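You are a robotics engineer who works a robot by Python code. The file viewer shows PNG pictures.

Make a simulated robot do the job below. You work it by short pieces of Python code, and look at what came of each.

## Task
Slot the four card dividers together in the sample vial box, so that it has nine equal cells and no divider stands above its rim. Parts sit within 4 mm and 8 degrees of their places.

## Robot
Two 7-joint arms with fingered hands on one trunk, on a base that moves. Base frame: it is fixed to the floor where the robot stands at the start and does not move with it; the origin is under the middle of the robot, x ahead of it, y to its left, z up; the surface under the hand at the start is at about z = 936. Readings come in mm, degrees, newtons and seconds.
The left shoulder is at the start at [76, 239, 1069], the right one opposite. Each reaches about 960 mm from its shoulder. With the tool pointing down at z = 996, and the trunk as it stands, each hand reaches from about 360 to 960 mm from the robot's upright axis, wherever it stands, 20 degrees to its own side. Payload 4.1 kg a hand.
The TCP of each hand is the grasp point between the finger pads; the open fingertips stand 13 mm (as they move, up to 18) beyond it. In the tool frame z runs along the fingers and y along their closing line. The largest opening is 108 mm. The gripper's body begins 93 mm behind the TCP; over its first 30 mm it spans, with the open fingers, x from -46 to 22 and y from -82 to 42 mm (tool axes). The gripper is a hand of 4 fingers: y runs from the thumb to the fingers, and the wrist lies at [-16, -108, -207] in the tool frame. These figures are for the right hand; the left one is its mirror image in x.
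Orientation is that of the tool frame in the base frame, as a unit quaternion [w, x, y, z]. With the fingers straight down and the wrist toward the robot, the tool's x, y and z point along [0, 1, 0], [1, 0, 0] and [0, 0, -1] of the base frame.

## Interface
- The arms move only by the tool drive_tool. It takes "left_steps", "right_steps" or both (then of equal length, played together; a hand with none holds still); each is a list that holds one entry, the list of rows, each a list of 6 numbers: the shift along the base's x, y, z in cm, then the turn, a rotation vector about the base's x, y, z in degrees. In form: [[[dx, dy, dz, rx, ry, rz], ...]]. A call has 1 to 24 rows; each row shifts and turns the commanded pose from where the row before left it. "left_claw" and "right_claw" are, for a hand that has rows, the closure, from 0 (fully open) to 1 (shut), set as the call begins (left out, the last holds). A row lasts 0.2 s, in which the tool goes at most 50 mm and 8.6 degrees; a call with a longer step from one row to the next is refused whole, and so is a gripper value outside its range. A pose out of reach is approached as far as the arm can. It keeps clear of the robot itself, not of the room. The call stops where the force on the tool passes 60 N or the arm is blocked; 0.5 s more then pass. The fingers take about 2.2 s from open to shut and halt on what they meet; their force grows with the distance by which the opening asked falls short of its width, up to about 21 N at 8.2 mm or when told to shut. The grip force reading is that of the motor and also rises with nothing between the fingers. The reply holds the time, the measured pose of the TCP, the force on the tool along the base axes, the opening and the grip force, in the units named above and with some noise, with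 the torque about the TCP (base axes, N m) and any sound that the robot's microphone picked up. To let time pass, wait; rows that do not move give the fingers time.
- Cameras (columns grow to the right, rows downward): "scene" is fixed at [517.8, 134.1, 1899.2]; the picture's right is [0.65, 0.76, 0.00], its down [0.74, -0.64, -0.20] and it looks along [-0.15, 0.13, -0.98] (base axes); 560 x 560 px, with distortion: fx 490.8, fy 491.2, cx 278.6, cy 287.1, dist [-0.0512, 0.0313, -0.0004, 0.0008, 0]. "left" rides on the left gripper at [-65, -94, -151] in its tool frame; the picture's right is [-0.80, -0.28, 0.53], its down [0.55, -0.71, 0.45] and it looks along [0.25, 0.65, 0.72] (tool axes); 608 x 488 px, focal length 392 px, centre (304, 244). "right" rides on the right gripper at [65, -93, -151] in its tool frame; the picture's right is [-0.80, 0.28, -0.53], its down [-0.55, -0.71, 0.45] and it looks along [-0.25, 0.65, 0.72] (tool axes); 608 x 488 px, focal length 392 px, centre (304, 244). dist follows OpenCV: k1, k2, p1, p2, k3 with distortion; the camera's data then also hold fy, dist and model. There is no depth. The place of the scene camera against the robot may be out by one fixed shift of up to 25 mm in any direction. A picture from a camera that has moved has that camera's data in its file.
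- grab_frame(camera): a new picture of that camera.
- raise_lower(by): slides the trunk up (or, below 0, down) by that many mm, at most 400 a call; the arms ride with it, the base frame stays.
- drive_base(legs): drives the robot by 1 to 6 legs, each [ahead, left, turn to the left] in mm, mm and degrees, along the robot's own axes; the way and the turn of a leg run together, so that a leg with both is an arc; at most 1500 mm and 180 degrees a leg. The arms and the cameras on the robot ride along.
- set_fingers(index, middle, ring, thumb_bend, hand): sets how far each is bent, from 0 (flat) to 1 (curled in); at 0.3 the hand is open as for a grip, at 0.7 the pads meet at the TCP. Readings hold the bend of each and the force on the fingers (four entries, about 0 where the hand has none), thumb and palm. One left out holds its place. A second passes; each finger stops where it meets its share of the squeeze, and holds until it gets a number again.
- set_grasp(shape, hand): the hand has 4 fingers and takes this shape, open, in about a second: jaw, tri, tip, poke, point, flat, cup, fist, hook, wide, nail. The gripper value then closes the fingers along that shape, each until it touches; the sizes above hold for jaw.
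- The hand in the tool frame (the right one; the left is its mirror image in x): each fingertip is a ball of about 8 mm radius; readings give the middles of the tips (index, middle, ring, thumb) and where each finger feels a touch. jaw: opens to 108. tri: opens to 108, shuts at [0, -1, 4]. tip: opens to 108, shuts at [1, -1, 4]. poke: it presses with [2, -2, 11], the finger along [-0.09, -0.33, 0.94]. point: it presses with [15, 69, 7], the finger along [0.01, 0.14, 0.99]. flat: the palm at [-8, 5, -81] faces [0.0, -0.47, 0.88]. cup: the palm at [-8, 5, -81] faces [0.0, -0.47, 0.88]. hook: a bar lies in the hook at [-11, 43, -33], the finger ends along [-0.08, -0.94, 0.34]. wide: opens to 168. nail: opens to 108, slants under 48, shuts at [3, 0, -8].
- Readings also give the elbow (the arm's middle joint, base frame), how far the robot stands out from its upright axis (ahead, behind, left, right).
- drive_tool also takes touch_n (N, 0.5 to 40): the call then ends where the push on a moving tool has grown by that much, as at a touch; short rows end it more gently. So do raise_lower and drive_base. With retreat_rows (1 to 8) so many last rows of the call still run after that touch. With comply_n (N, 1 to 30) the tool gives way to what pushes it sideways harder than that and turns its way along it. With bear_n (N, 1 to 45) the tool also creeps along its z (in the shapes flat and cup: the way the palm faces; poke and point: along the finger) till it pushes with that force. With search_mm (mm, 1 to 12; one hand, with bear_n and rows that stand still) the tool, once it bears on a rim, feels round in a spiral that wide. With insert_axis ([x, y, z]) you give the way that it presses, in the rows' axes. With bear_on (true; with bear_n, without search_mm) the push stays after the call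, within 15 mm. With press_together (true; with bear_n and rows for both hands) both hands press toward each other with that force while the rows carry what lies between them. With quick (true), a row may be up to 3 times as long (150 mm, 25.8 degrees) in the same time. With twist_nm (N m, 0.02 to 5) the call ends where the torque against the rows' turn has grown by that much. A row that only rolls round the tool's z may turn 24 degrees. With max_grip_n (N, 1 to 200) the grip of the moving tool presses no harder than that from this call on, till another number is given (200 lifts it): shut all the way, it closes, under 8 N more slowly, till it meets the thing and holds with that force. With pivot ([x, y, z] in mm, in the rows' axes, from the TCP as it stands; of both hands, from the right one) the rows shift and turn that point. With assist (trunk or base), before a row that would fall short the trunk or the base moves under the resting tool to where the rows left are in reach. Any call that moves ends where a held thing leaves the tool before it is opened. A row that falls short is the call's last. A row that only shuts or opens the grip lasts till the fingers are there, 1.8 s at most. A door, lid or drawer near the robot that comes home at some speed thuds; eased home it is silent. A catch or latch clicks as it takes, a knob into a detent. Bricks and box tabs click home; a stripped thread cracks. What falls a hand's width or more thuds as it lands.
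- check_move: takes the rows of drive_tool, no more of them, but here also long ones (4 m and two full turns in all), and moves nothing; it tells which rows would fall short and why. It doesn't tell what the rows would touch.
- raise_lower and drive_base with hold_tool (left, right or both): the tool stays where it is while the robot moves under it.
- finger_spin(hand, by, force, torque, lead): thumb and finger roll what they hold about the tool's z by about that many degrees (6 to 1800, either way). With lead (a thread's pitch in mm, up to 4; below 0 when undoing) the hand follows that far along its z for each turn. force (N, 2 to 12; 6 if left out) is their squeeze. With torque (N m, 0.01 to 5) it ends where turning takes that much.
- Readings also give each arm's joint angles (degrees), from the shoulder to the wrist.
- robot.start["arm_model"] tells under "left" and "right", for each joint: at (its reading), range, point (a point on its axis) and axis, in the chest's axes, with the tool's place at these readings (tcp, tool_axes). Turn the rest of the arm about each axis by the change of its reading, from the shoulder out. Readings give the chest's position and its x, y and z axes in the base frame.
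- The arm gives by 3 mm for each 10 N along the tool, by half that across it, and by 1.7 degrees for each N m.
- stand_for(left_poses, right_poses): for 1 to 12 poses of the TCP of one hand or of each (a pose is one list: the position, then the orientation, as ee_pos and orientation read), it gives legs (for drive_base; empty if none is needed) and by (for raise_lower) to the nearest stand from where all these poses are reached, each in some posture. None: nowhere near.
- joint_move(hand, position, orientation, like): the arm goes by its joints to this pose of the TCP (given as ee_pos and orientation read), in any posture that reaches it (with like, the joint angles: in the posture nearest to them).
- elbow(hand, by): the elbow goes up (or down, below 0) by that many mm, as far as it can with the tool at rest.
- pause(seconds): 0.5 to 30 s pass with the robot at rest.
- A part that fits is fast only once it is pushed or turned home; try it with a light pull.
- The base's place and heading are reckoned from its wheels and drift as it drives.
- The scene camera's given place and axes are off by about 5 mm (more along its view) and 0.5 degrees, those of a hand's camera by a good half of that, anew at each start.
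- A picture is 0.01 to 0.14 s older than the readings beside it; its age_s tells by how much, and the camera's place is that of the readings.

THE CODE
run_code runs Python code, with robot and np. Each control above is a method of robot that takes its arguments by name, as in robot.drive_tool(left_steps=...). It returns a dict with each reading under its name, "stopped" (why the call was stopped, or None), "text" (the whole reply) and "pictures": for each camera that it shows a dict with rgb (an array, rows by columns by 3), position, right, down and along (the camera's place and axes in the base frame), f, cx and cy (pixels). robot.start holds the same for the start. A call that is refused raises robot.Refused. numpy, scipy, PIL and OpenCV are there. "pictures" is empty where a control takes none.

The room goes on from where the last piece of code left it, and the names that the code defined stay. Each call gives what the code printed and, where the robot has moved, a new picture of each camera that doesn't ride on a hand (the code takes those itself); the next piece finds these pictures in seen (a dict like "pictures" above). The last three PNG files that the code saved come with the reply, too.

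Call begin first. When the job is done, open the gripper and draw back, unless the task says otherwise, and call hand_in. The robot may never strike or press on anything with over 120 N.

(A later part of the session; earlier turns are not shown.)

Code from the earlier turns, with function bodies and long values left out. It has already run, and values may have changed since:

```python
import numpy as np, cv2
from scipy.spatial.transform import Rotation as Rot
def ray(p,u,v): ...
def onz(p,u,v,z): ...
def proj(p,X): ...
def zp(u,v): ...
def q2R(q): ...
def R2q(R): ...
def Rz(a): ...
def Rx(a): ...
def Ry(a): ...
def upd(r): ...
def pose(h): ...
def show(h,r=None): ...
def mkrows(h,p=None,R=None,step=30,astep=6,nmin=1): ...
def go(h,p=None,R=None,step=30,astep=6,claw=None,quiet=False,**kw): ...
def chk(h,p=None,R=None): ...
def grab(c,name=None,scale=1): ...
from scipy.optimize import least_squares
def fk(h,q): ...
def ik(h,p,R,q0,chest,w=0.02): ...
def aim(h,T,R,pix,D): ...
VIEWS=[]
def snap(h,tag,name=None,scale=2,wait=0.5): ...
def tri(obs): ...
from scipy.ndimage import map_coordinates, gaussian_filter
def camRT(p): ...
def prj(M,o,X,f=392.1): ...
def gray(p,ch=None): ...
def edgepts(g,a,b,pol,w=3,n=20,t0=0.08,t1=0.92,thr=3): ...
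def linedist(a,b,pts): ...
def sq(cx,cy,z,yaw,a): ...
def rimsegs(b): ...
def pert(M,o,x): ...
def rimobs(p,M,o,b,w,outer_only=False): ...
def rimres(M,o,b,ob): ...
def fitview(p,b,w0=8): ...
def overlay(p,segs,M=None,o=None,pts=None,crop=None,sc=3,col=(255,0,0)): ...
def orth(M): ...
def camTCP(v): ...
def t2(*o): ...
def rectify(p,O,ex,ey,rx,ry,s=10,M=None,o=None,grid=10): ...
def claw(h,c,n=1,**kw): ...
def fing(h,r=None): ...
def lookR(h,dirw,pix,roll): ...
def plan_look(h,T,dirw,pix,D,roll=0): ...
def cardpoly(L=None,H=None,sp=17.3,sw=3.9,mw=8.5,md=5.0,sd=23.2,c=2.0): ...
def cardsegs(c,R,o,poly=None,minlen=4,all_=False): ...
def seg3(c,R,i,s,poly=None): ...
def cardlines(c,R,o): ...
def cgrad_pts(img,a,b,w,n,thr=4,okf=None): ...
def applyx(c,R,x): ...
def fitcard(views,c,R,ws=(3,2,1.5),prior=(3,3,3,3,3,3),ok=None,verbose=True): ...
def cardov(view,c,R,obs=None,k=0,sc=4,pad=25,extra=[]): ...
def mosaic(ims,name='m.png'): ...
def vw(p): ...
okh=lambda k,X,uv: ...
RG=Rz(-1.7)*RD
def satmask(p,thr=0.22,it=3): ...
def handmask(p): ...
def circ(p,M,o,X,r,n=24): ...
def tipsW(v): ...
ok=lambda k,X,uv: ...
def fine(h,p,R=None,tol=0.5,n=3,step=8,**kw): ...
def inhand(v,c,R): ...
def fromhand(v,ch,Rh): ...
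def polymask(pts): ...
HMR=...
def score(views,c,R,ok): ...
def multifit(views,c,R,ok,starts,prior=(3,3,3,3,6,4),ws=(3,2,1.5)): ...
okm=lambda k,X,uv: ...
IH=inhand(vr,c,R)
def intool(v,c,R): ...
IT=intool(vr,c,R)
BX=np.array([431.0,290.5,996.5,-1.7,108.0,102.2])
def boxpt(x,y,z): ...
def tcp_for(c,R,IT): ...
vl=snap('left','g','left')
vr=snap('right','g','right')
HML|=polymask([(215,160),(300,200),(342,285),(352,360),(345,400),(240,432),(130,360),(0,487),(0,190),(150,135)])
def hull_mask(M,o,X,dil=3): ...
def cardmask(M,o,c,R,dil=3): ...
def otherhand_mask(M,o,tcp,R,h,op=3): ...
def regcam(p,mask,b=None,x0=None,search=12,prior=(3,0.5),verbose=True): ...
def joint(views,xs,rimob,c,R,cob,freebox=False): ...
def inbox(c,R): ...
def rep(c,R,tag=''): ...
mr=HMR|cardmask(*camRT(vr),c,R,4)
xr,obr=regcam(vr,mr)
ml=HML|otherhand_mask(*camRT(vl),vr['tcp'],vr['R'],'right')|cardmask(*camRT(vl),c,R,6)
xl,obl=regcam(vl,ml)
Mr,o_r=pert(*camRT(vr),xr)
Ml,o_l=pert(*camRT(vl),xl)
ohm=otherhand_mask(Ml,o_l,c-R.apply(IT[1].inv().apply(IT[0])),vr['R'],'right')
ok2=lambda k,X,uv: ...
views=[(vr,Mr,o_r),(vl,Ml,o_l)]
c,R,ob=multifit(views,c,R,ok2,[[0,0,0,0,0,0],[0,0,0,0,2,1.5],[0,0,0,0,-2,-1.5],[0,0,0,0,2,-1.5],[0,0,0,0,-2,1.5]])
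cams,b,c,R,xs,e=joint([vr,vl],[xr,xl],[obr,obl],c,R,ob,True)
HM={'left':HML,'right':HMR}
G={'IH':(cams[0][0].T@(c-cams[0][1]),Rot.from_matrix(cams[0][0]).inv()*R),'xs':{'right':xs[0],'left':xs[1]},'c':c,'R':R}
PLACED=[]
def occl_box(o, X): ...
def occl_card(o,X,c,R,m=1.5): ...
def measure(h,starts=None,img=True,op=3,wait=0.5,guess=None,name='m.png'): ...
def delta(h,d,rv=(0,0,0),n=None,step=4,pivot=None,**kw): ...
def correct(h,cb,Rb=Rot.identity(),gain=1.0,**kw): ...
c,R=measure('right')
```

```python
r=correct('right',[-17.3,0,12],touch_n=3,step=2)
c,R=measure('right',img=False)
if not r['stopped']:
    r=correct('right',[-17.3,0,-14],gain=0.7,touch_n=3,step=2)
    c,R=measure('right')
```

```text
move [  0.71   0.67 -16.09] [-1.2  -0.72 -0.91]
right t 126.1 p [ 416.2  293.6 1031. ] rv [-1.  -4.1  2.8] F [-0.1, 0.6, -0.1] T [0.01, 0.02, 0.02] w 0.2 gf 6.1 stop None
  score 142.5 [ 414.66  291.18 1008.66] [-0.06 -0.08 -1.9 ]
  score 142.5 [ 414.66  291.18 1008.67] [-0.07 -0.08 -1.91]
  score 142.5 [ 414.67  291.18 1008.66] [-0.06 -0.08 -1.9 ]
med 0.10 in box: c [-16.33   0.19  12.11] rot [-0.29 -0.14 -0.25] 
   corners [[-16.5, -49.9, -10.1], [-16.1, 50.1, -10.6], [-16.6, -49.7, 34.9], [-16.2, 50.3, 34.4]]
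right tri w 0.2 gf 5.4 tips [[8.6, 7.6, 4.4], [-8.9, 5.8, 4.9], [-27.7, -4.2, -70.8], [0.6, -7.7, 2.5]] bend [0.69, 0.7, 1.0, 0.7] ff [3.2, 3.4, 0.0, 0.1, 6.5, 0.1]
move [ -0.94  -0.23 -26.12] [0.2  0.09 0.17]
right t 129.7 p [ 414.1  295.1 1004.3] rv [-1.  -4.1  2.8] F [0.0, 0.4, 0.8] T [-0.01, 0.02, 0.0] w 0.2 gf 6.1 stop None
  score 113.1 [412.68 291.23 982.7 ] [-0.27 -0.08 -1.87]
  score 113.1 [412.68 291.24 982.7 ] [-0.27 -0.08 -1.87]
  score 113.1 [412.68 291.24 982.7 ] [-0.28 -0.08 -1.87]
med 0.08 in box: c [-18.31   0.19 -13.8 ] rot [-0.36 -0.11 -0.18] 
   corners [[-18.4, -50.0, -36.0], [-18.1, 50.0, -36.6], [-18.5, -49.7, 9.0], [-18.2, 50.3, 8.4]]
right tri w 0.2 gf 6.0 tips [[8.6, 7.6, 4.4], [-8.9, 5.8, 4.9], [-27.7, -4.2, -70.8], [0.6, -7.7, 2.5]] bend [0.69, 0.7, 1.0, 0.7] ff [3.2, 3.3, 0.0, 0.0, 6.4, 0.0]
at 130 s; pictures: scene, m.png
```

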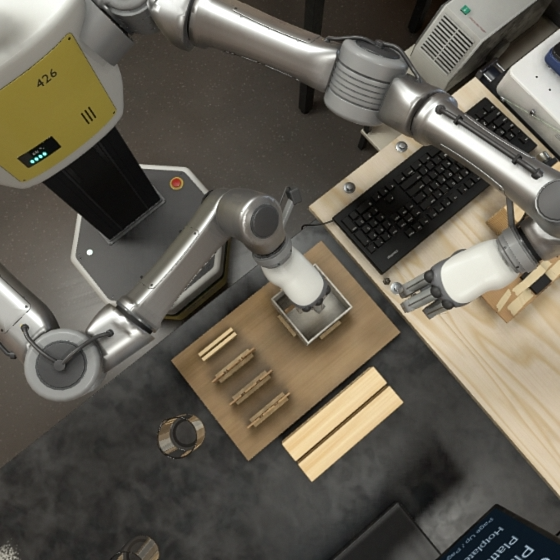

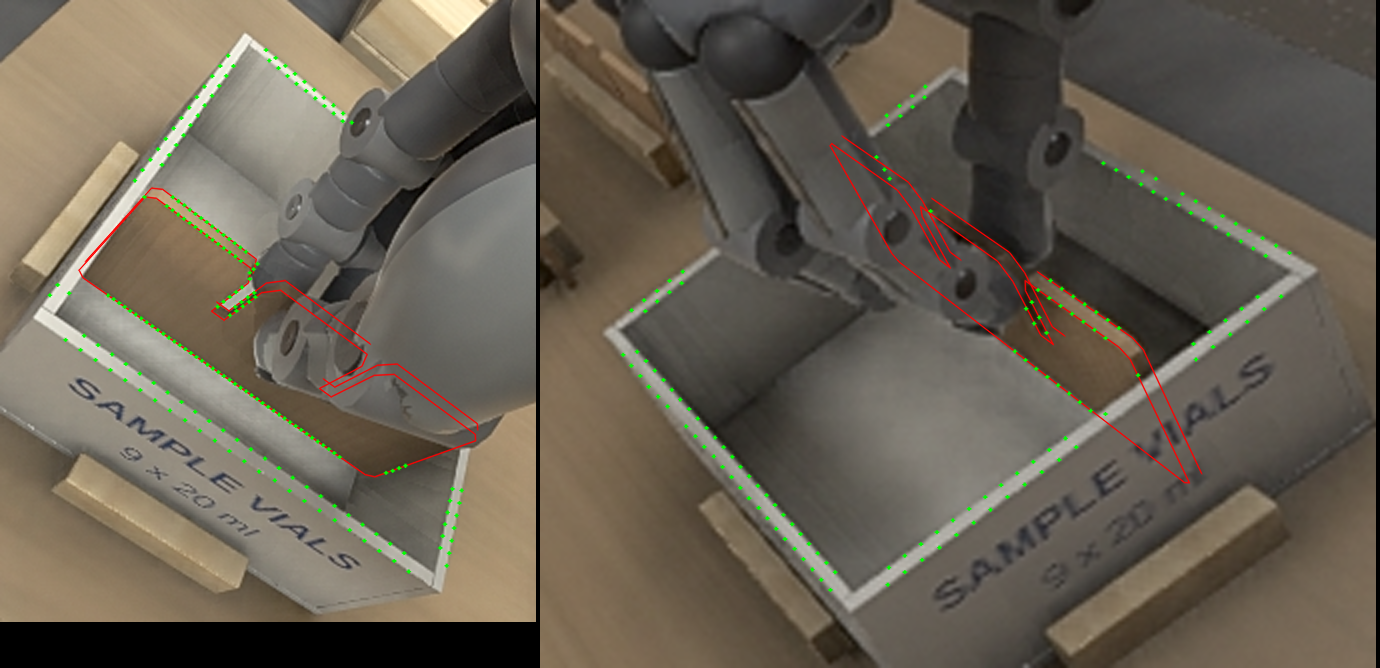

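```python
r=delta('right',[0.4,0,-7],touch_n=2,step=1.5)
c,R=measure('right',starts=[[0]*6])
```

```text
right t 131.7 p [412.8 295.1 995.5] rv [-1.  -4.1  2.8] F [-0.6, 0.2, -1.6] T [-0.01, 0.0, -0.01] w 0.2 gf 5.8 stop None
  score 95.8 [413.33 292.01 974.53] [ 0.02  0.07 -1.4 ]
med 0.07 in box: c [-17.69   0.98 -21.96] rot [-0.05  0.05  0.28] 
   corners [[-17.5, -49.0, -44.4], [-18.0, 51.0, -44.5], [-17.4, -49.0, 0.6], [-17.9, 51.0, 0.5]]
right tri w 0.2 gf 5.6 tips [[8.6, 7.6, 4.4], [-8.9, 5.8, 4.9], [-27.7, -4.2, -70.8], [0.6, -7.7, 2.5]] bend [0.69, 0.7, 1.0, 0.7] ff [3.1, 3.5, 0.1, 0.0, 6.6, 0.0]
at 132 s; pictures: scene, m.png
```

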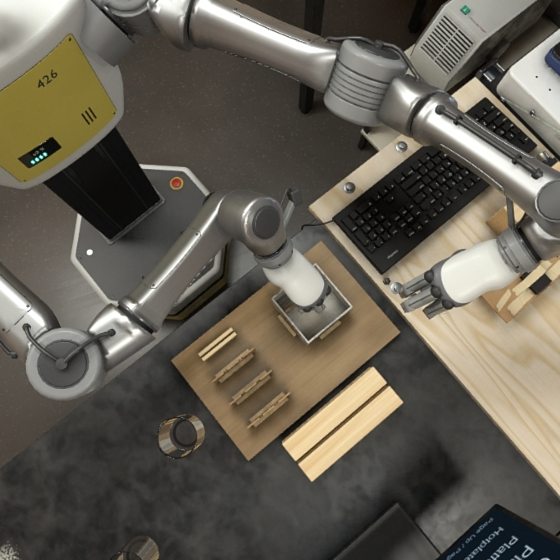

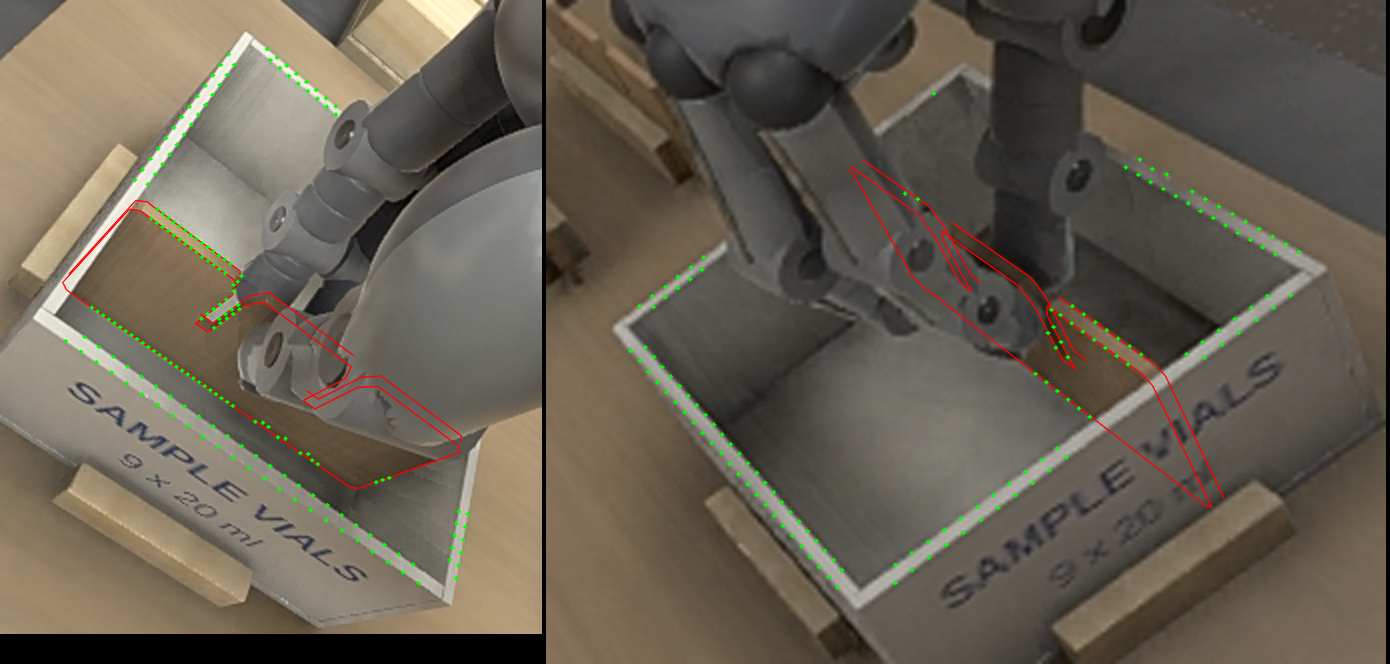

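```python
ims=[]
for i,k in((1,0),(2,0),(4,1),(5,1),(6,1)):
    v=VIEWS[i]; x,ob=regcam(v,HML&False,verbose=False); M,o=pert(*camRT(v),x); g=gray(v)
    I=sq(*BX[:4],BX[5]); A,B=I[k],I[k+1]; ds=np.arange(38,56,0.25)
    pr=[map_coordinates(g,prj(M,o,A+np.linspace(.1,.9,50)[:,None]*(B-A)-[0,0,d]).T[::-1],order=1) for d in ds]
    gr=np.abs(np.gradient(np.array(pr),axis=0)).mean(1); print(i,ds[np.argmax(gr)],gr.max().round(2))
```

```text
1 45.75 0.45
2 45.75 0.57
4 46.25 2.52
5 45.0 1.5
6 46.5 3.61
at 132 s; pictures: none, as the robot has not moved
```

```python
def mf(h,s=1.0):
    r=upd(robot.pause(seconds=s)); print('meanF',r[h+'_mean force'],'p',r[h+'_ee_pos']); return np.array(r[h+'_mean force'])
mf('right')
r=delta('right',[0,-0.4,-1.8],touch_n=2,step=0.6); mf('right')
c,R=measure('right',starts=[[0]*6],img=False)
r=claw('right',1.0,3,max_grip_n=3); mf('right'); 
c,R=measure('right',starts=[[0]*6])
```

```text
meanF [-0.1, -0.06, 0.04] p [413.3, 295.4, 995.5]
right t 134.2 p [415.8 294.1 994.5] rv [-1.  -4.1  2.8] F [-0.1, 0.7, 0.6] T [0.03, 0.0, 0.01] w 0.2 gf 6.2 stop None
meanF [0.22, 0.11, -0.13] p [415.6, 293.8, 994.4]
  score 105.5 [413.53 290.35 972.9 ] [ 0.12  0.01 -1.57]
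med 0.08 in box: c [-17.45  -0.67 -23.57] rot [ 0.05 -0.03  0.12] 
   corners [[-17.3, -50.6, -46.1], [-17.5, 49.4, -46.0], [-17.4, -50.7, -1.1], [-17.6, 49.3, -1.0]]
right tri w 0.2 gf 5.9 tips [[8.6, 7.6, 4.4], [-8.9, 5.8, 4.9], [-27.7, -4.2, -70.8], [0.6, -7.7, 2.5]] bend [0.69, 0.7, 1.0, 0.7] ff [3.1, 3.3, 0.0, 0.1, 6.6, 0.1]
meanF [-0.28, -0.01, 0.45] p [415.6, 293.7, 994.5]
  score 105.3 [413.73 290.42 972.9 ] [ 0.22 -1.03 -1.26]
med 0.08 in box: c [-17.25  -0.59 -23.59] rot [ 0.19 -1.05  0.44] 
   corners [[-16.4, -50.5, -46.3], [-17.2, 49.5, -45.9], [-17.3, -50.7, -1.3], [-18.1, 49.3, -0.9]]
right tri w 0.2 gf 2.8 tips [[10.2, 8.7, 4.4], [-8.7, 7.4, 4.7], [-27.1, -6.4, -66.0], [1.2, -7.8, 4.0]] bend [0.69, 0.7, 0.99, 0.7] ff [1.7, 2.0, 0.0, 0.1, 3.7, 0.0]
at 138 s; pictures: scene, m.png
```

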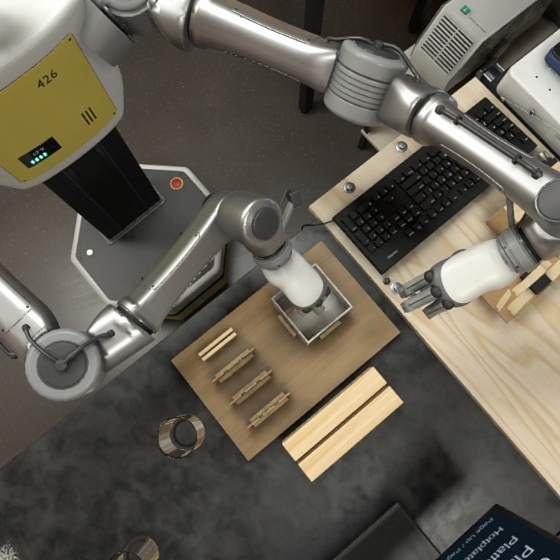

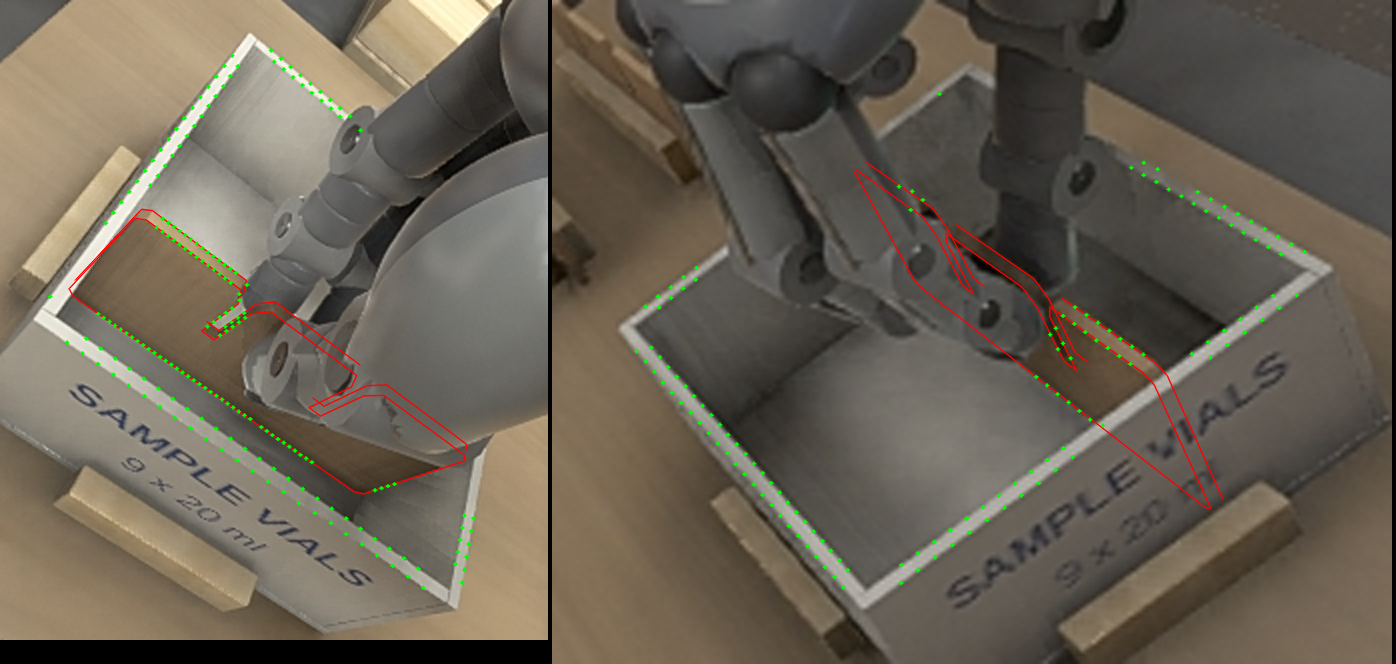

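```python
r=claw('right',1.0,3,max_grip_n=1); mf('right'); 
c,R=measure('right',starts=[[0]*6,[0,0,0,0,1,0],[0,0,0,0,-1,0]])
```

```text
meanF [0.27, 0.01, 0.33] p [415.6, 293.8, 994.6]
  score 104.5 [413.5  290.45 972.88] [ 0.24 -1.61 -1.16]
  score 104.5 [413.5  290.45 972.88] [ 0.24 -1.61 -1.16]
  score 104.0 [413.51 290.44 972.88] [ 0.24 -1.62 -1.16]
med 0.08 in box: c [-17.48  -0.57 -23.61] rot [ 0.24 -1.6   0.54] 
   corners [[-16.4, -50.5, -46.3], [-17.3, 49.5, -45.9], [-17.6, -50.7, -1.3], [-18.6, 49.3, -0.9]]
right tri w 0.2 gf 1.2 tips [[10.0, 7.9, 5.1], [-8.7, 7.4, 4.7], [-27.8, -6.6, -62.0], [1.1, -9.1, 3.6]] bend [0.68, 0.7, 0.97, 0.7] ff [1.3, 1.3, 0.1, 0.0, 2.5, 0.1]
at 140 s; pictures: scene, m.png
```

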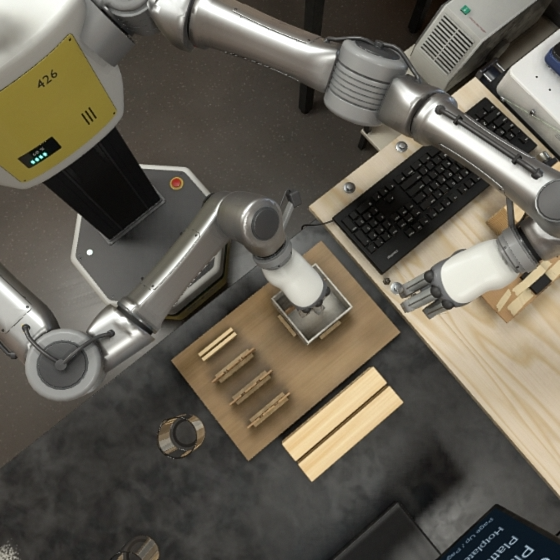

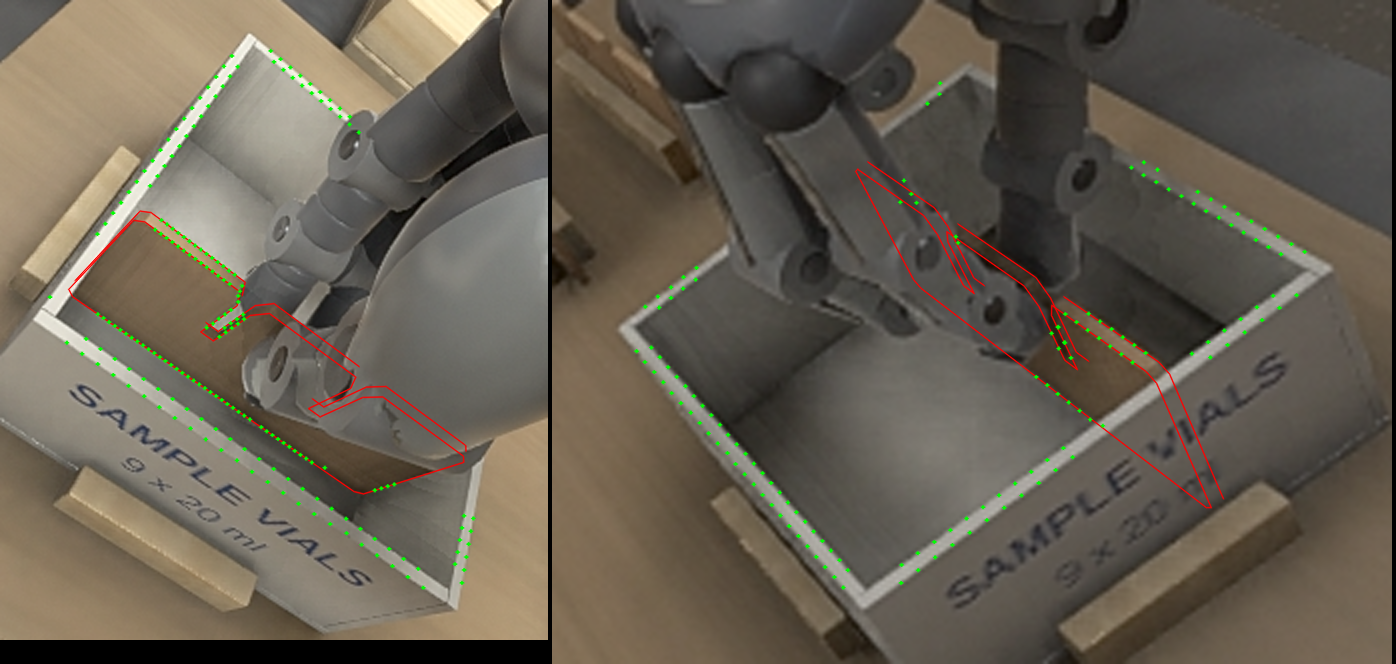

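```python
r=delta('right',[1.1,0,-0.2],n=3); mf('right')
c,R=measure('right',starts=[[0]*6,[0,0,0,0,1.5,0],[-0.7,0,0,0,2,0]],img=False)
```

```text
right t 141.2 p [416.7 296.  995.1] rv [-1.  -3.9  3. ] F [-0.8, -0.6, 0.7] T [0.01, 0.01, -0.01] w 0.2 gf 1.4 stop None
meanF [-0.14, -0.04, 0.21] p [416.8, 296.0, 995.1]
  score 107.4 [414.69 291.97 972.92] [ 0.18  0.42 -0.12]
  score 107.4 [414.69 291.97 972.93] [ 0.17  0.43 -0.12]
  score 107.3 [414.69 291.97 972.93] [ 0.17  0.43 -0.12]
med 0.08 in box: c [-16.33   0.98 -23.57] rot [0.14 0.41 1.58] 
   corners [[-15.1, -48.9, -46.2], [-17.9, 51.0, -45.9], [-14.8, -49.1, -1.2], [-17.6, 50.9, -0.9]]
right tri w 0.2 gf 1.2 tips [[10.0, 7.9, 5.1], [-8.7, 7.4, 4.7], [-27.8, -6.6, -62.0], [1.1, -9.1, 3.6]] bend [0.69, 0.7, 0.97, 0.7] ff [1.2, 1.4, 0.1, 0.0, 2.5, 0.0]
at 143 s; pictures: scene
```

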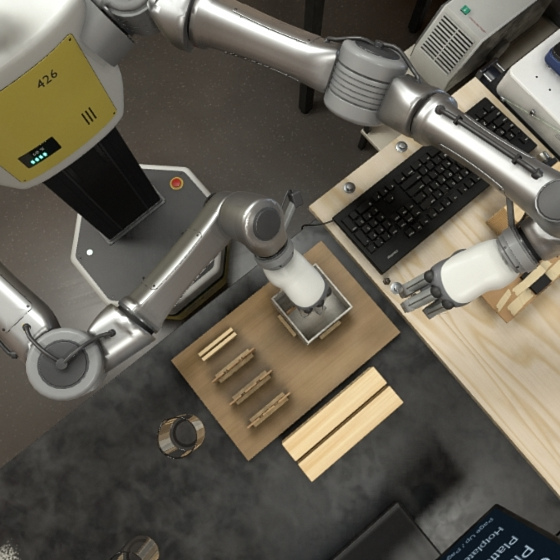

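```python
r=delta('right',[-0.2,-0.5,0],[0,0,-1.2],n=3); mf('right')
c,R=measure('right',starts=[[0]*6,[0,0,0,0,1.5,0],[0,0,0,0,-1.5,0]],img=False)
```

```text
right t 143.5 p [415.  294.3 994.6] rv [-1.1 -4.   1.9] F [-0.2, 1.0, -0.3] T [0.01, -0.01, -0.03] w 0.2 gf 1.2 stop None
meanF [-0.01, 0.14, 0.66] p [415.1, 294.2, 994.7]
  score 109.1 [414.04 290.37 972.86] [ 0.23 -0.11 -1.14]
  score 109.1 [414.04 290.37 972.86] [ 0.23 -0.11 -1.14]
  score 109.1 [414.04 290.37 972.86] [ 0.22 -0.11 -1.14]
med 0.07 in box: c [-16.95  -0.63 -23.63] rot [ 0.19 -0.11  0.56] 
   corners [[-16.4, -50.6, -46.3], [-17.4, 49.4, -46.0], [-16.5, -50.7, -1.3], [-17.5, 49.3, -1.0]]
right tri w 0.2 gf 1.6 tips [[10.0, 7.9, 5.1], [-8.7, 7.4, 4.7], [-27.8, -6.6, -62.0], [1.1, -9.1, 3.6]] bend [0.69, 0.7, 0.97, 0.7] ff [1.1, 1.5, 0.1, 0.1, 2.5, 0.0]
at 145 s; pictures: scene
```

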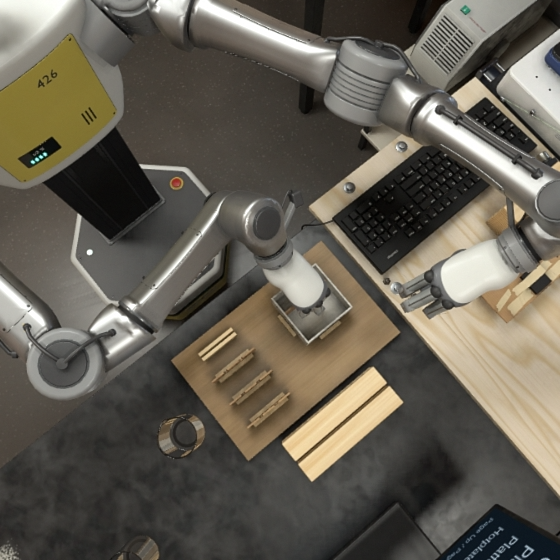

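```python
r=claw('right',0.9,3); fing('right')
c,R=measure('right',op=10,wait=1.0)
```

```text
right tri w 10.6 gf 0.0 tips [[8.9, 13.5, 4.7], [-9.0, 13.4, 3.5], [-27.0, -7.8, -60.1], [0.6, -13.4, 3.8]] bend [0.67, 0.66, 0.95, 0.66] ff [0.0, 0.0, 0.1, 0.0, 0.0, 0.0]
  score 104.3 [414.8  290.35 972.92] [ 0.15  0.23 -1.64]
  score 104.2 [414.8  290.35 972.92] [ 0.15  0.23 -1.64]
  score 104.2 [414.8  290.35 972.92] [ 0.15  0.23 -1.64]
med 0.08 in box: c [-16.19  -0.63 -23.55] rot [0.09 0.21 0.05] 
   corners [[-16.2, -50.6, -46.1], [-16.3, 49.4, -46.0], [-16.1, -50.7, -1.1], [-16.1, 49.3, -1.0]]
right tri w 10.6 gf 0.1 tips [[8.9, 13.5, 4.7], [-9.0, 13.4, 3.5], [-27.0, -7.8, -60.1], [0.6, -13.4, 3.8]] bend [0.67, 0.66, 0.95, 0.66] ff [0.0, 0.0, 0.1, 0.1, 0.0, 0.0]
at 148 s; pictures: scene, m.png
```

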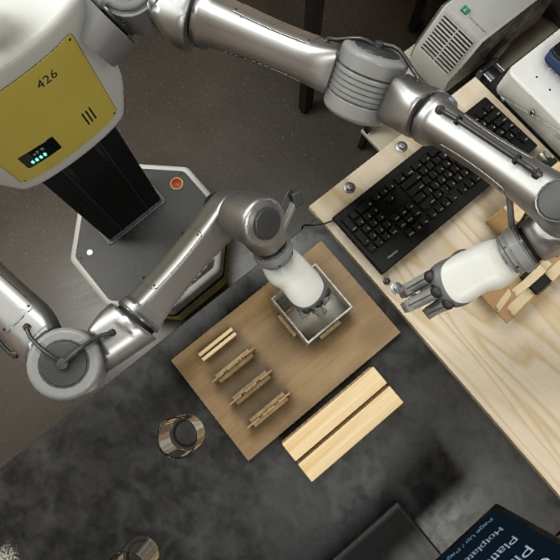

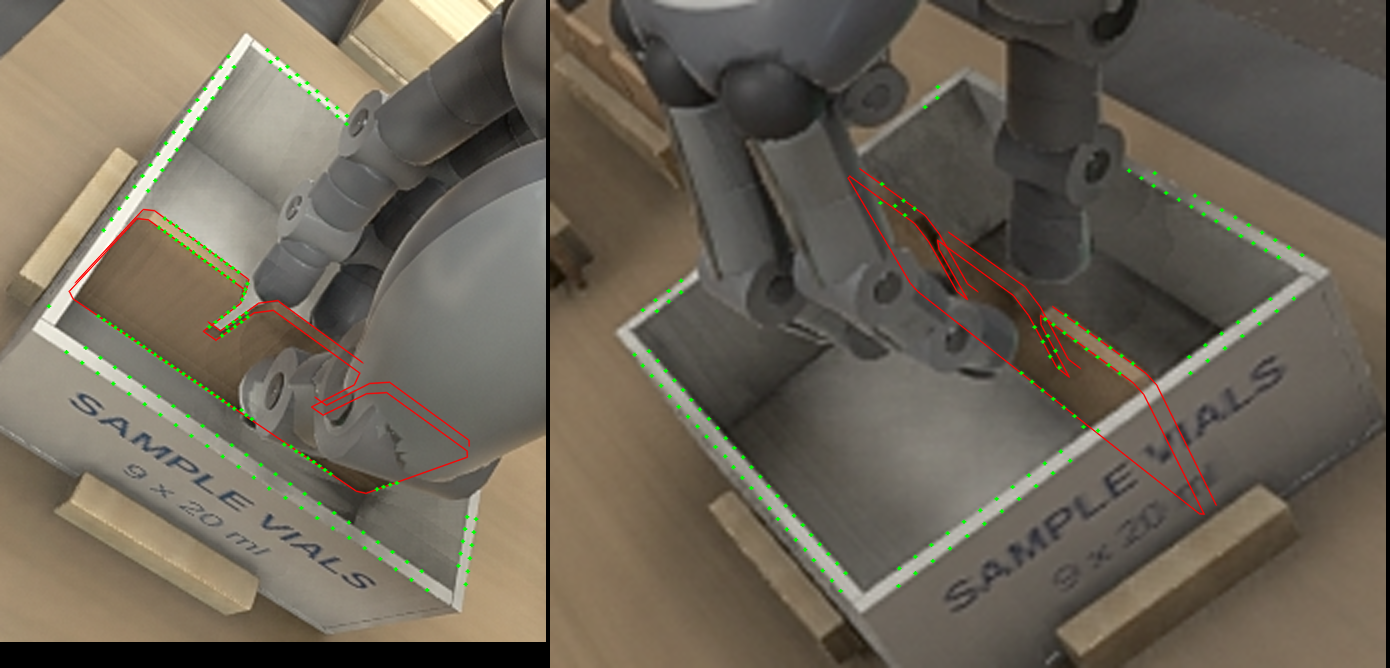

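```python
r=claw('right',0.86,2); fing('right')
r=delta('right',[0,0,24],step=3); r=delta('right',[0,0,40],step=10)
def measure_free(c,R,hs=('right','left'),name='m.png',others=None,extra_mask=True):
    vs=[]; xs=[]; obs=[]; mk=[]; others=PLACED if others is None else others
    upd(robot.pause(seconds=0.5))
    for h in hs:
        oh='left' if h=='right' else 'right'
        v=dict(grab(h)); v['h']=h; M,o=pert(*camRT(v),G['xs'][h]); m=HM[h]|otherhand_mask(M,o,*pose(oh),oh,15)
        x,ob=regcam(v,m,x0=G['xs'][h],search=8,verbose=False); vs.append(v); xs.append(x); obs.append(ob); mk.append(m)
    views=[(v,*pert(*camRT(v),x)) for v,x in zip(vs,xs)]
    ok=lambda k,X,uv: not mk[k][int(uv[1]),int(uv[0])] and not occl_box(views[k][2],X) and not any(occl_card(views[k][2],X,*P) for P in others)
    c,R,ob=multifit(views,c,R,ok,[[0]*6]); rep(c,R,'free')
    ims=[]
    for k,(p,M,o) in enumerate(views):
        uv=prj(M,o,np.vstack(rimsegs(BX))); x0,y0=np.maximum(uv.min(0)-15,0).astype(int); x1_,y1=np.minimum(uv.max(0)+15,[608,488]).astype(int)
        ims.append(overlay(p,cardlines(c,R,o),M,o,pts=np.vstack([q[3] for q in ob if q[0]==k]+obs[k]),crop=(x0,y0,x1_,y1),sc=max(2,int(900/max(x1_-x0,y1-y0)))))
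    mosaic(ims,name); return c,R
C1=measure_free(c,R); PLACED=[C1]
r=claw('right',0.8)
r=go('right',[424.5,109,1060],RG,step=20); r=go('right',[424.5,109,1015],RG,step=12)
vr=snap('right','g','right'); fing('right')
```

```text
right tri w 15.3 gf 0.0 tips [[9.5, 14.8, 3.8], [-9.1, 14.5, 4.7], [-27.0, -7.8, -60.1], [0.1, -17.1, 3.5]] bend [0.64, 0.65, 0.95, 0.65] ff [0.0, 0.1, 0.0, 0.1, 0.1, 0.1]
right t 150.6 p [ 414.6  293.  1019.9] rv [-1.1 -4.   1.9] F [-0.8, 0.0, 0.1] T [0.01, 0.03, 0.03] w 15.3 gf 0.1 stop None
right t 151.8 p [ 415.3  294.1 1060.3] rv [-1.  -3.9  1.9] F [0.6, 0.2, 0.8] T [0.01, 0.02, 0.02] w 15.3 gf 0.1 stop None
  score 180.8 [414.77 290.21 973.01] [ 0.09  0.13 -1.67]
free in box: c [-16.21  -0.77 -23.49] rot [0.09 0.14 0.03] 
   corners [[-16.2, -50.7, -46.1], [-16.3, 49.3, -45.9], [-16.1, -50.8, -1.1], [-16.2, 49.2, -0.9]]
right t 155.3 p [ 422.   108.  1061.4] rv [ 0.3  0.2 -1.7] F [-0.5, -0.2, -0.3] T [-0.03, -0.04, 0.0] w 21.3 gf 0.0 stop None
right t 156.6 p [ 424.9  109.1 1011.2] rv [-0.2 -0.1 -1.6] F [-0.1, -0.1, 0.1] T [-0.02, 0.0, 0.01] w 21.3 gf 0.0 stop None
right tri w 21.3 gf 0.1 tips [[8.8, 18.1, 4.1], [-8.7, 19.6, 3.5], [-27.0, -7.8, -60.1], [-1.1, -20.0, 2.3]] bend [0.62, 0.62, 0.95, 0.62] ff [0.0, 0.1, 0.0, 0.0, 0.0, 0.1]
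at 157 s; pictures: scene, m.png, right.png
```

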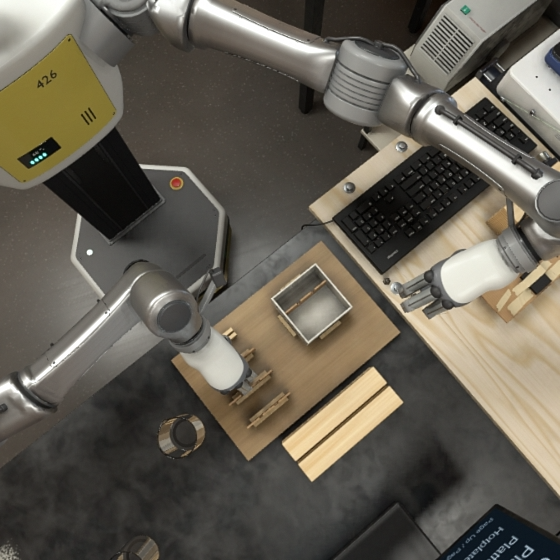

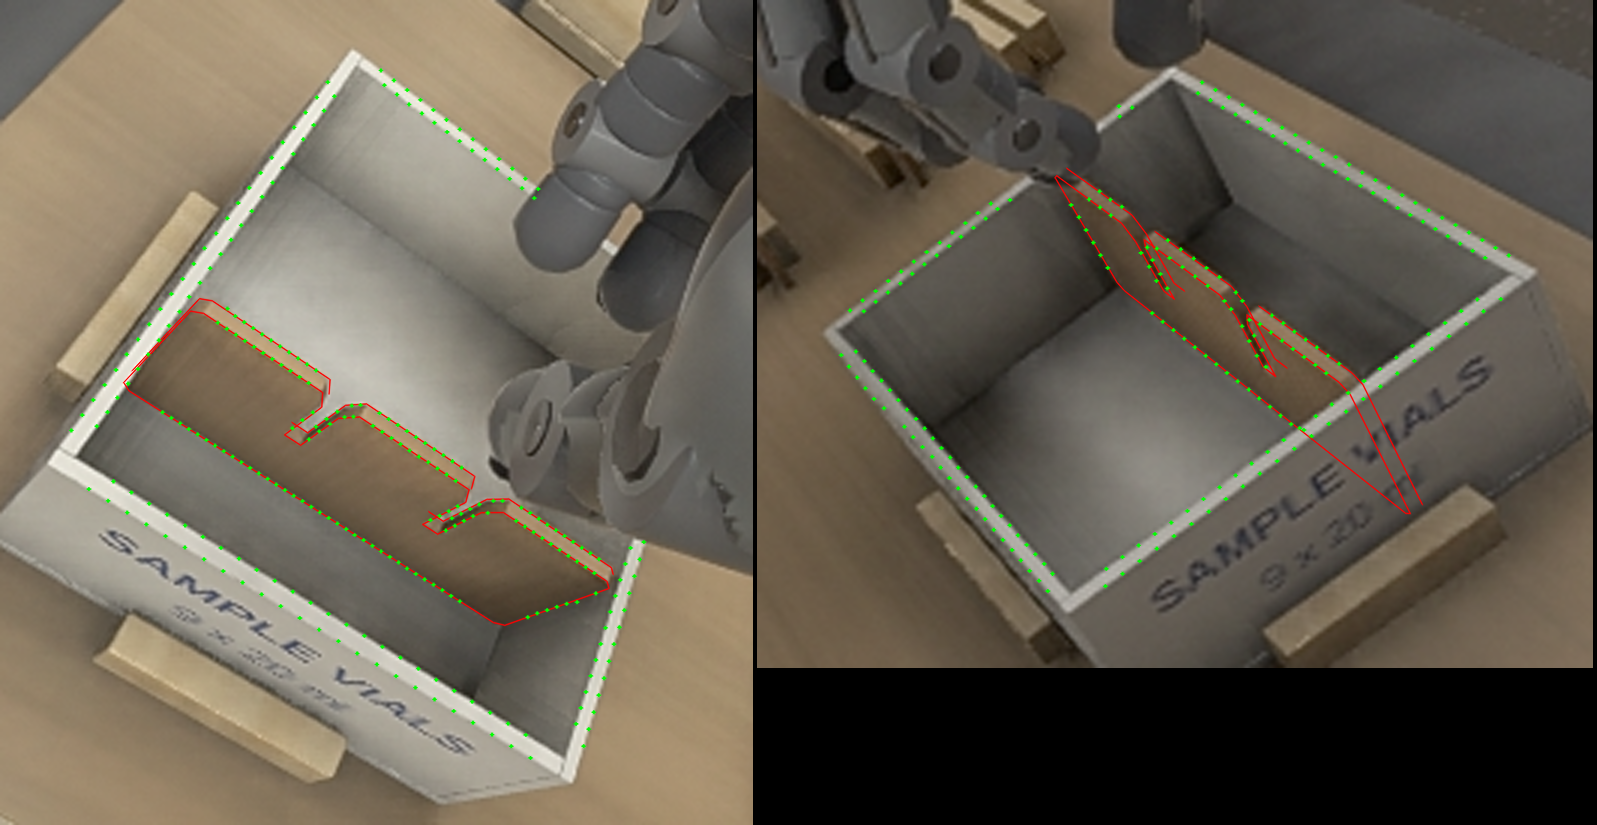

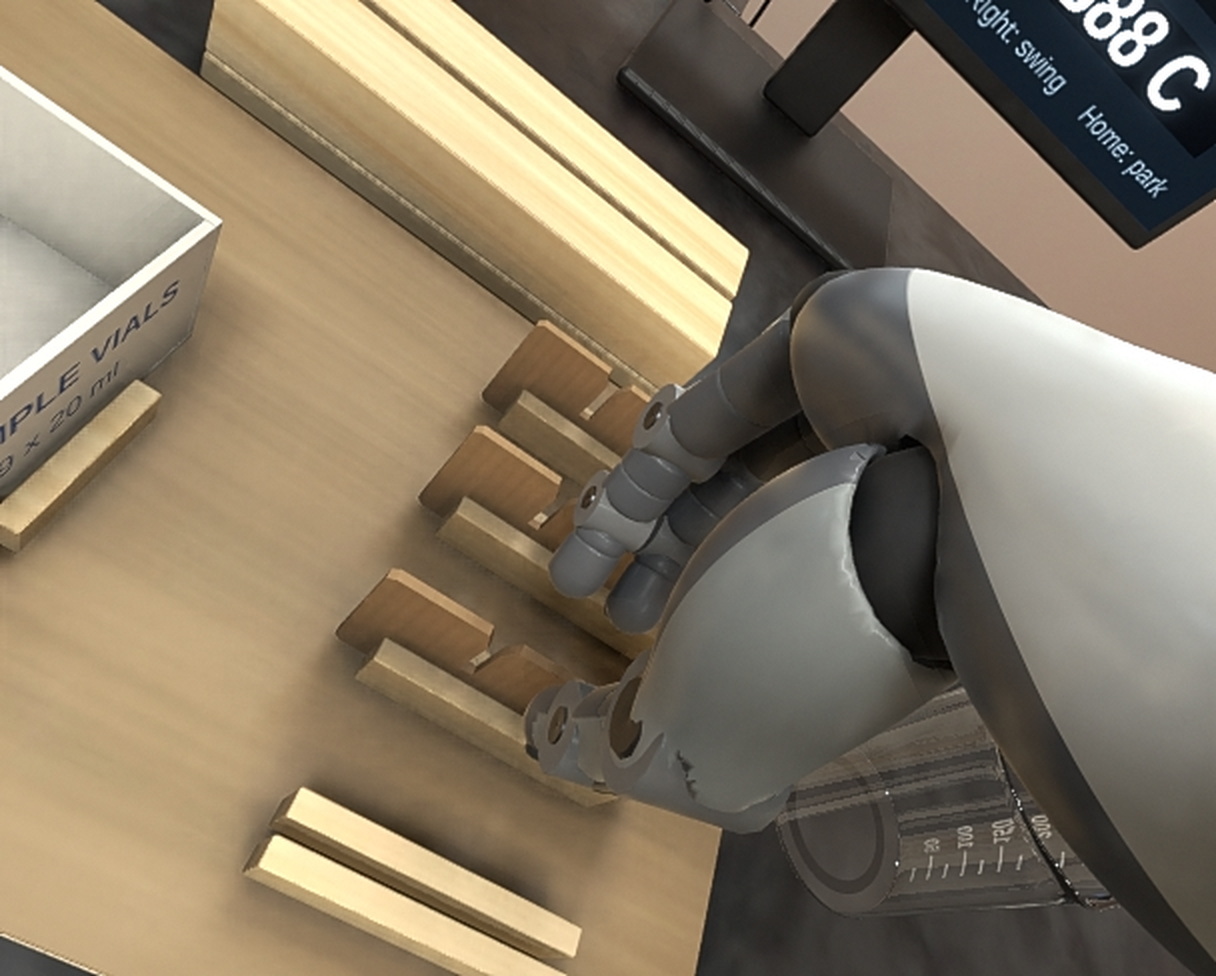

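```python
vg=[v for v in VIEWS if v['h']=='right' and v['tag']=='g' and abs(v['tcp'][2]-992)<1][0]
IHG=inhand(vg,np.array([370.98,111.28,972.86]),Rz(-1.66)); print(IHG[0],vg['tcp'])
HMRO=HMR|polymask([(330,190),(272,270),(272,300),(300,322),(325,322),(400,200)])|polymask([(260,340),(260,390),(380,420),(330,320)])
def see_holder(c0,img=True):
    v=snap('right','h'); okk=lambda k,X,uv:(X[2]>969 or abs(X[1]-c0[1])>44) and not HMRO[int(uv[1]),int(uv[0])]
    c,R,ob=multifit([vw(v)],np.array(c0,float),Rz(-1.7),okk,[[dx,0,0,0,0,0] for dx in(-3,0,3)],prior=(3,3,1,.3,.5,1))
    cw,Rw=fromhand(v,*IHG); print('needed move',(c-cw).round(2),(R*Rw.inv()).as_rotvec(degrees=True).round(2))
    if img: mosaic([cardov(vw(v),c,R,ob,pad=40)])
    return c,R,c-cw
c,R,d=see_holder([424.5,109.6,973],False)
r=delta('right',d+[0,0,2],step=4)
c,R,d=see_holder([424.5,109.6,973])
```

```text
[-12.65434148  46.61456005 199.58520194] [371.8 110.2 992.1]
  score 52.6 [422.91 109.74 973.03] [ 0.01 -0.   -1.86]
  score 52.5 [422.89 109.75 973.07] [ 0.01  0.01 -1.86]
  score 30.1 [425.97 109.51 972.9 ] [ 0.   -0.01 -1.86]
needed move [ -1.86  -0.04 -19.1 ] [ 0.39 -0.42 -0.15]
right t 158.8 p [425.1 108.2 996.3] rv [-0.2 -0.1 -1.6] F [0.4, -0.2, -0.2] T [0.01, -0.01, -0.02] w 21.3 gf 0.1 stop None
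  score 44.2 [422.65 110.45 973.16] [-0.    0.03 -2.05]
  score 43.8 [422.71 110.43 973.1 ] [-0.    0.02 -2.02]
  score 29.2 [426.37 109.8  972.29] [-0.01 -0.01 -1.76]
needed move [-1.25  0.14 -3.09] [ 0.35 -0.48 -0.43]
at 159 s; pictures: scene, m.png
```

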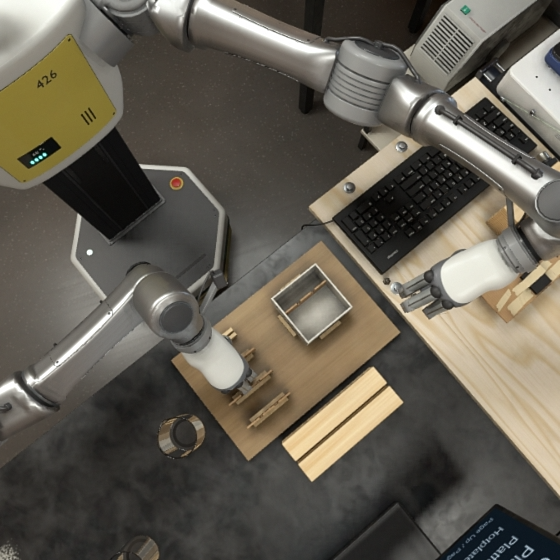

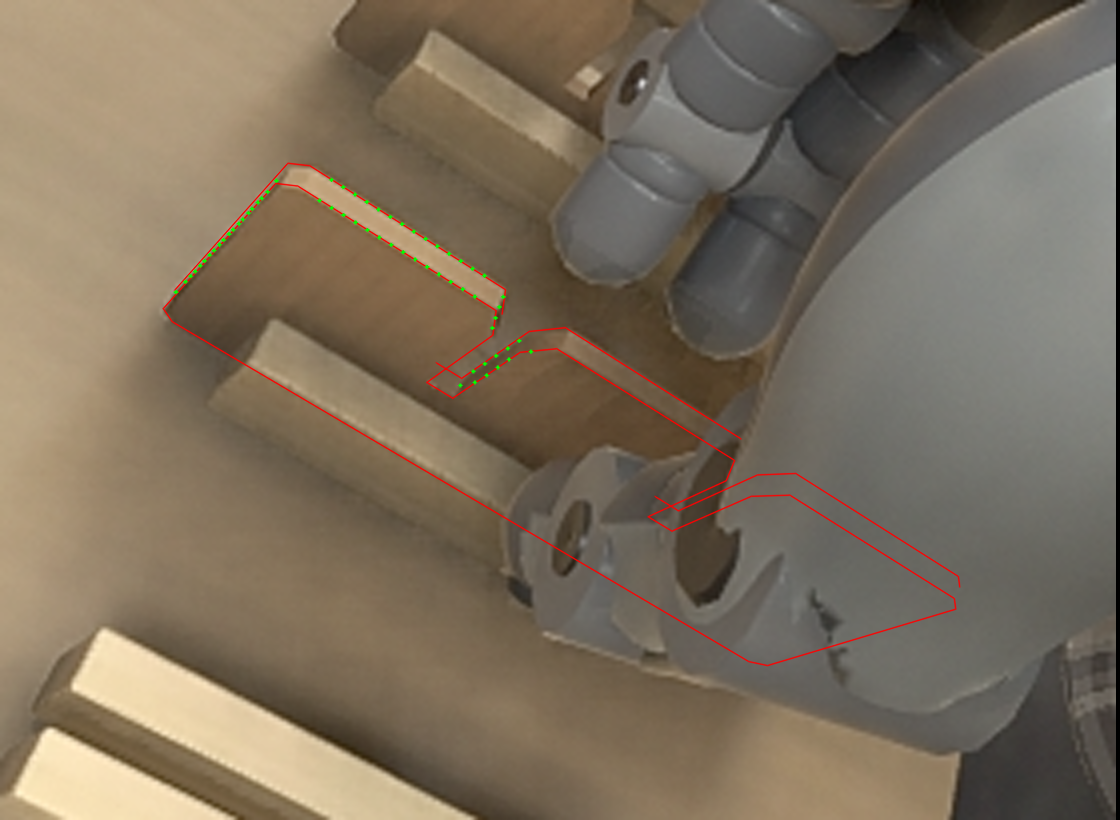

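```python
r=delta('right',[-1.0,0,-1.2],n=2)
c,R,d=see_holder([423,110,973],False)
r=claw('right',1.0,1,max_grip_n=5); r=upd(robot.pause(seconds=1.0)); fing('right'); print(r.get('right_touch'),r['right_mean force'])
r=delta('right',[0,0,24],step=4); r=delta('right',[0,0,50],step=10); fing('right')
vr=snap('right','g')
c,R=fromhand(vr,*IH); c=c+[0,0,-2]
c,R,ob=multifit([vw(vr)],c,R,okm,[[dx,0,0,0,ty,yz] for dx in(-2,0,2) for ty in(-3,0,3) for yz in (-2,1)])
mosaic([cardov(vw(vr),c,R,ob,pad=40)])
IT=intool(vr,c,R); print(IT[0].round(2)); G['IH']=inhand(vr,c,R)
```

```text
right t 160.0 p [423.5 109.4 994.7] rv [-0.2 -0.1 -1.6] F [0.8, -0.1, 0.0] T [0.04, 0.0, 0.01] w 21.3 gf 0.2 stop None
  score 44.2 [422.99 110.77 973.09] [-0.01  0.04 -1.98]
  score 30.0 [419.99 111.06 973.31] [ 0.04 -0.01 -1.8 ]
  score 29.1 [426.67 110.18 972.22] [-0.02  0.   -1.76]
needed move [-0.59  0.54 -1.31] [ 0.28 -0.47 -0.4 ]
right tri w 0.4 gf 4.9 tips [[9.2, 8.3, 3.6], [-8.6, 7.1, 4.7], [-27.0, -5.5, -67.9], [0.9, -7.5, 2.4]] bend [0.7, 0.7, 1.0, 0.7] ff [1.5, 3.8, 0.0, 0.0, 4.9, 0.1]
[[8.9, 1.1, 4.1], [-9.0, 1.2, 4.9], None, [1.0, -2.7, 3.4]] [0.33, -0.12, 0.74]
right t 164.7 p [ 424.2  110.6 1018.7] rv [-0.2 -0.1 -1.6] F [0.8, -0.2, -0.3] T [0.01, -0.01, 0.01] w 0.4 gf 5.5 stop None
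right t 166.2 p [ 424.7  110.7 1068. ] rv [-0.2 -0.1 -1.6] F [-0.3, 0.0, -0.5] T [0.03, -0.02, 0.0] w 0.4 gf 4.9 stop None
right tri w 0.4 gf 4.9 tips [[9.2, 8.3, 3.6], [-8.6, 7.1, 4.7], [-27.0, -6.0, -69.3], [0.4, -9.2, 4.3]] bend [0.69, 0.7, 1.0, 0.7] ff [2.4, 2.9, 0.1, 0.0, 5.2, 0.1]
  score 59.6 [ 422.92  112.83 1047.54] [ 1.04  0.44 -6.  ]
  score 59.4 [ 422.96  112.81 1047.46] [ 1.04  0.43 -6.02]
  score 58.9 [ 423.04  112.75 1047.3 ] [ 0.95  0.49 -6.05]
[ 2.08 -1.37 20.35]
at 167 s; pictures: scene, m.png
```

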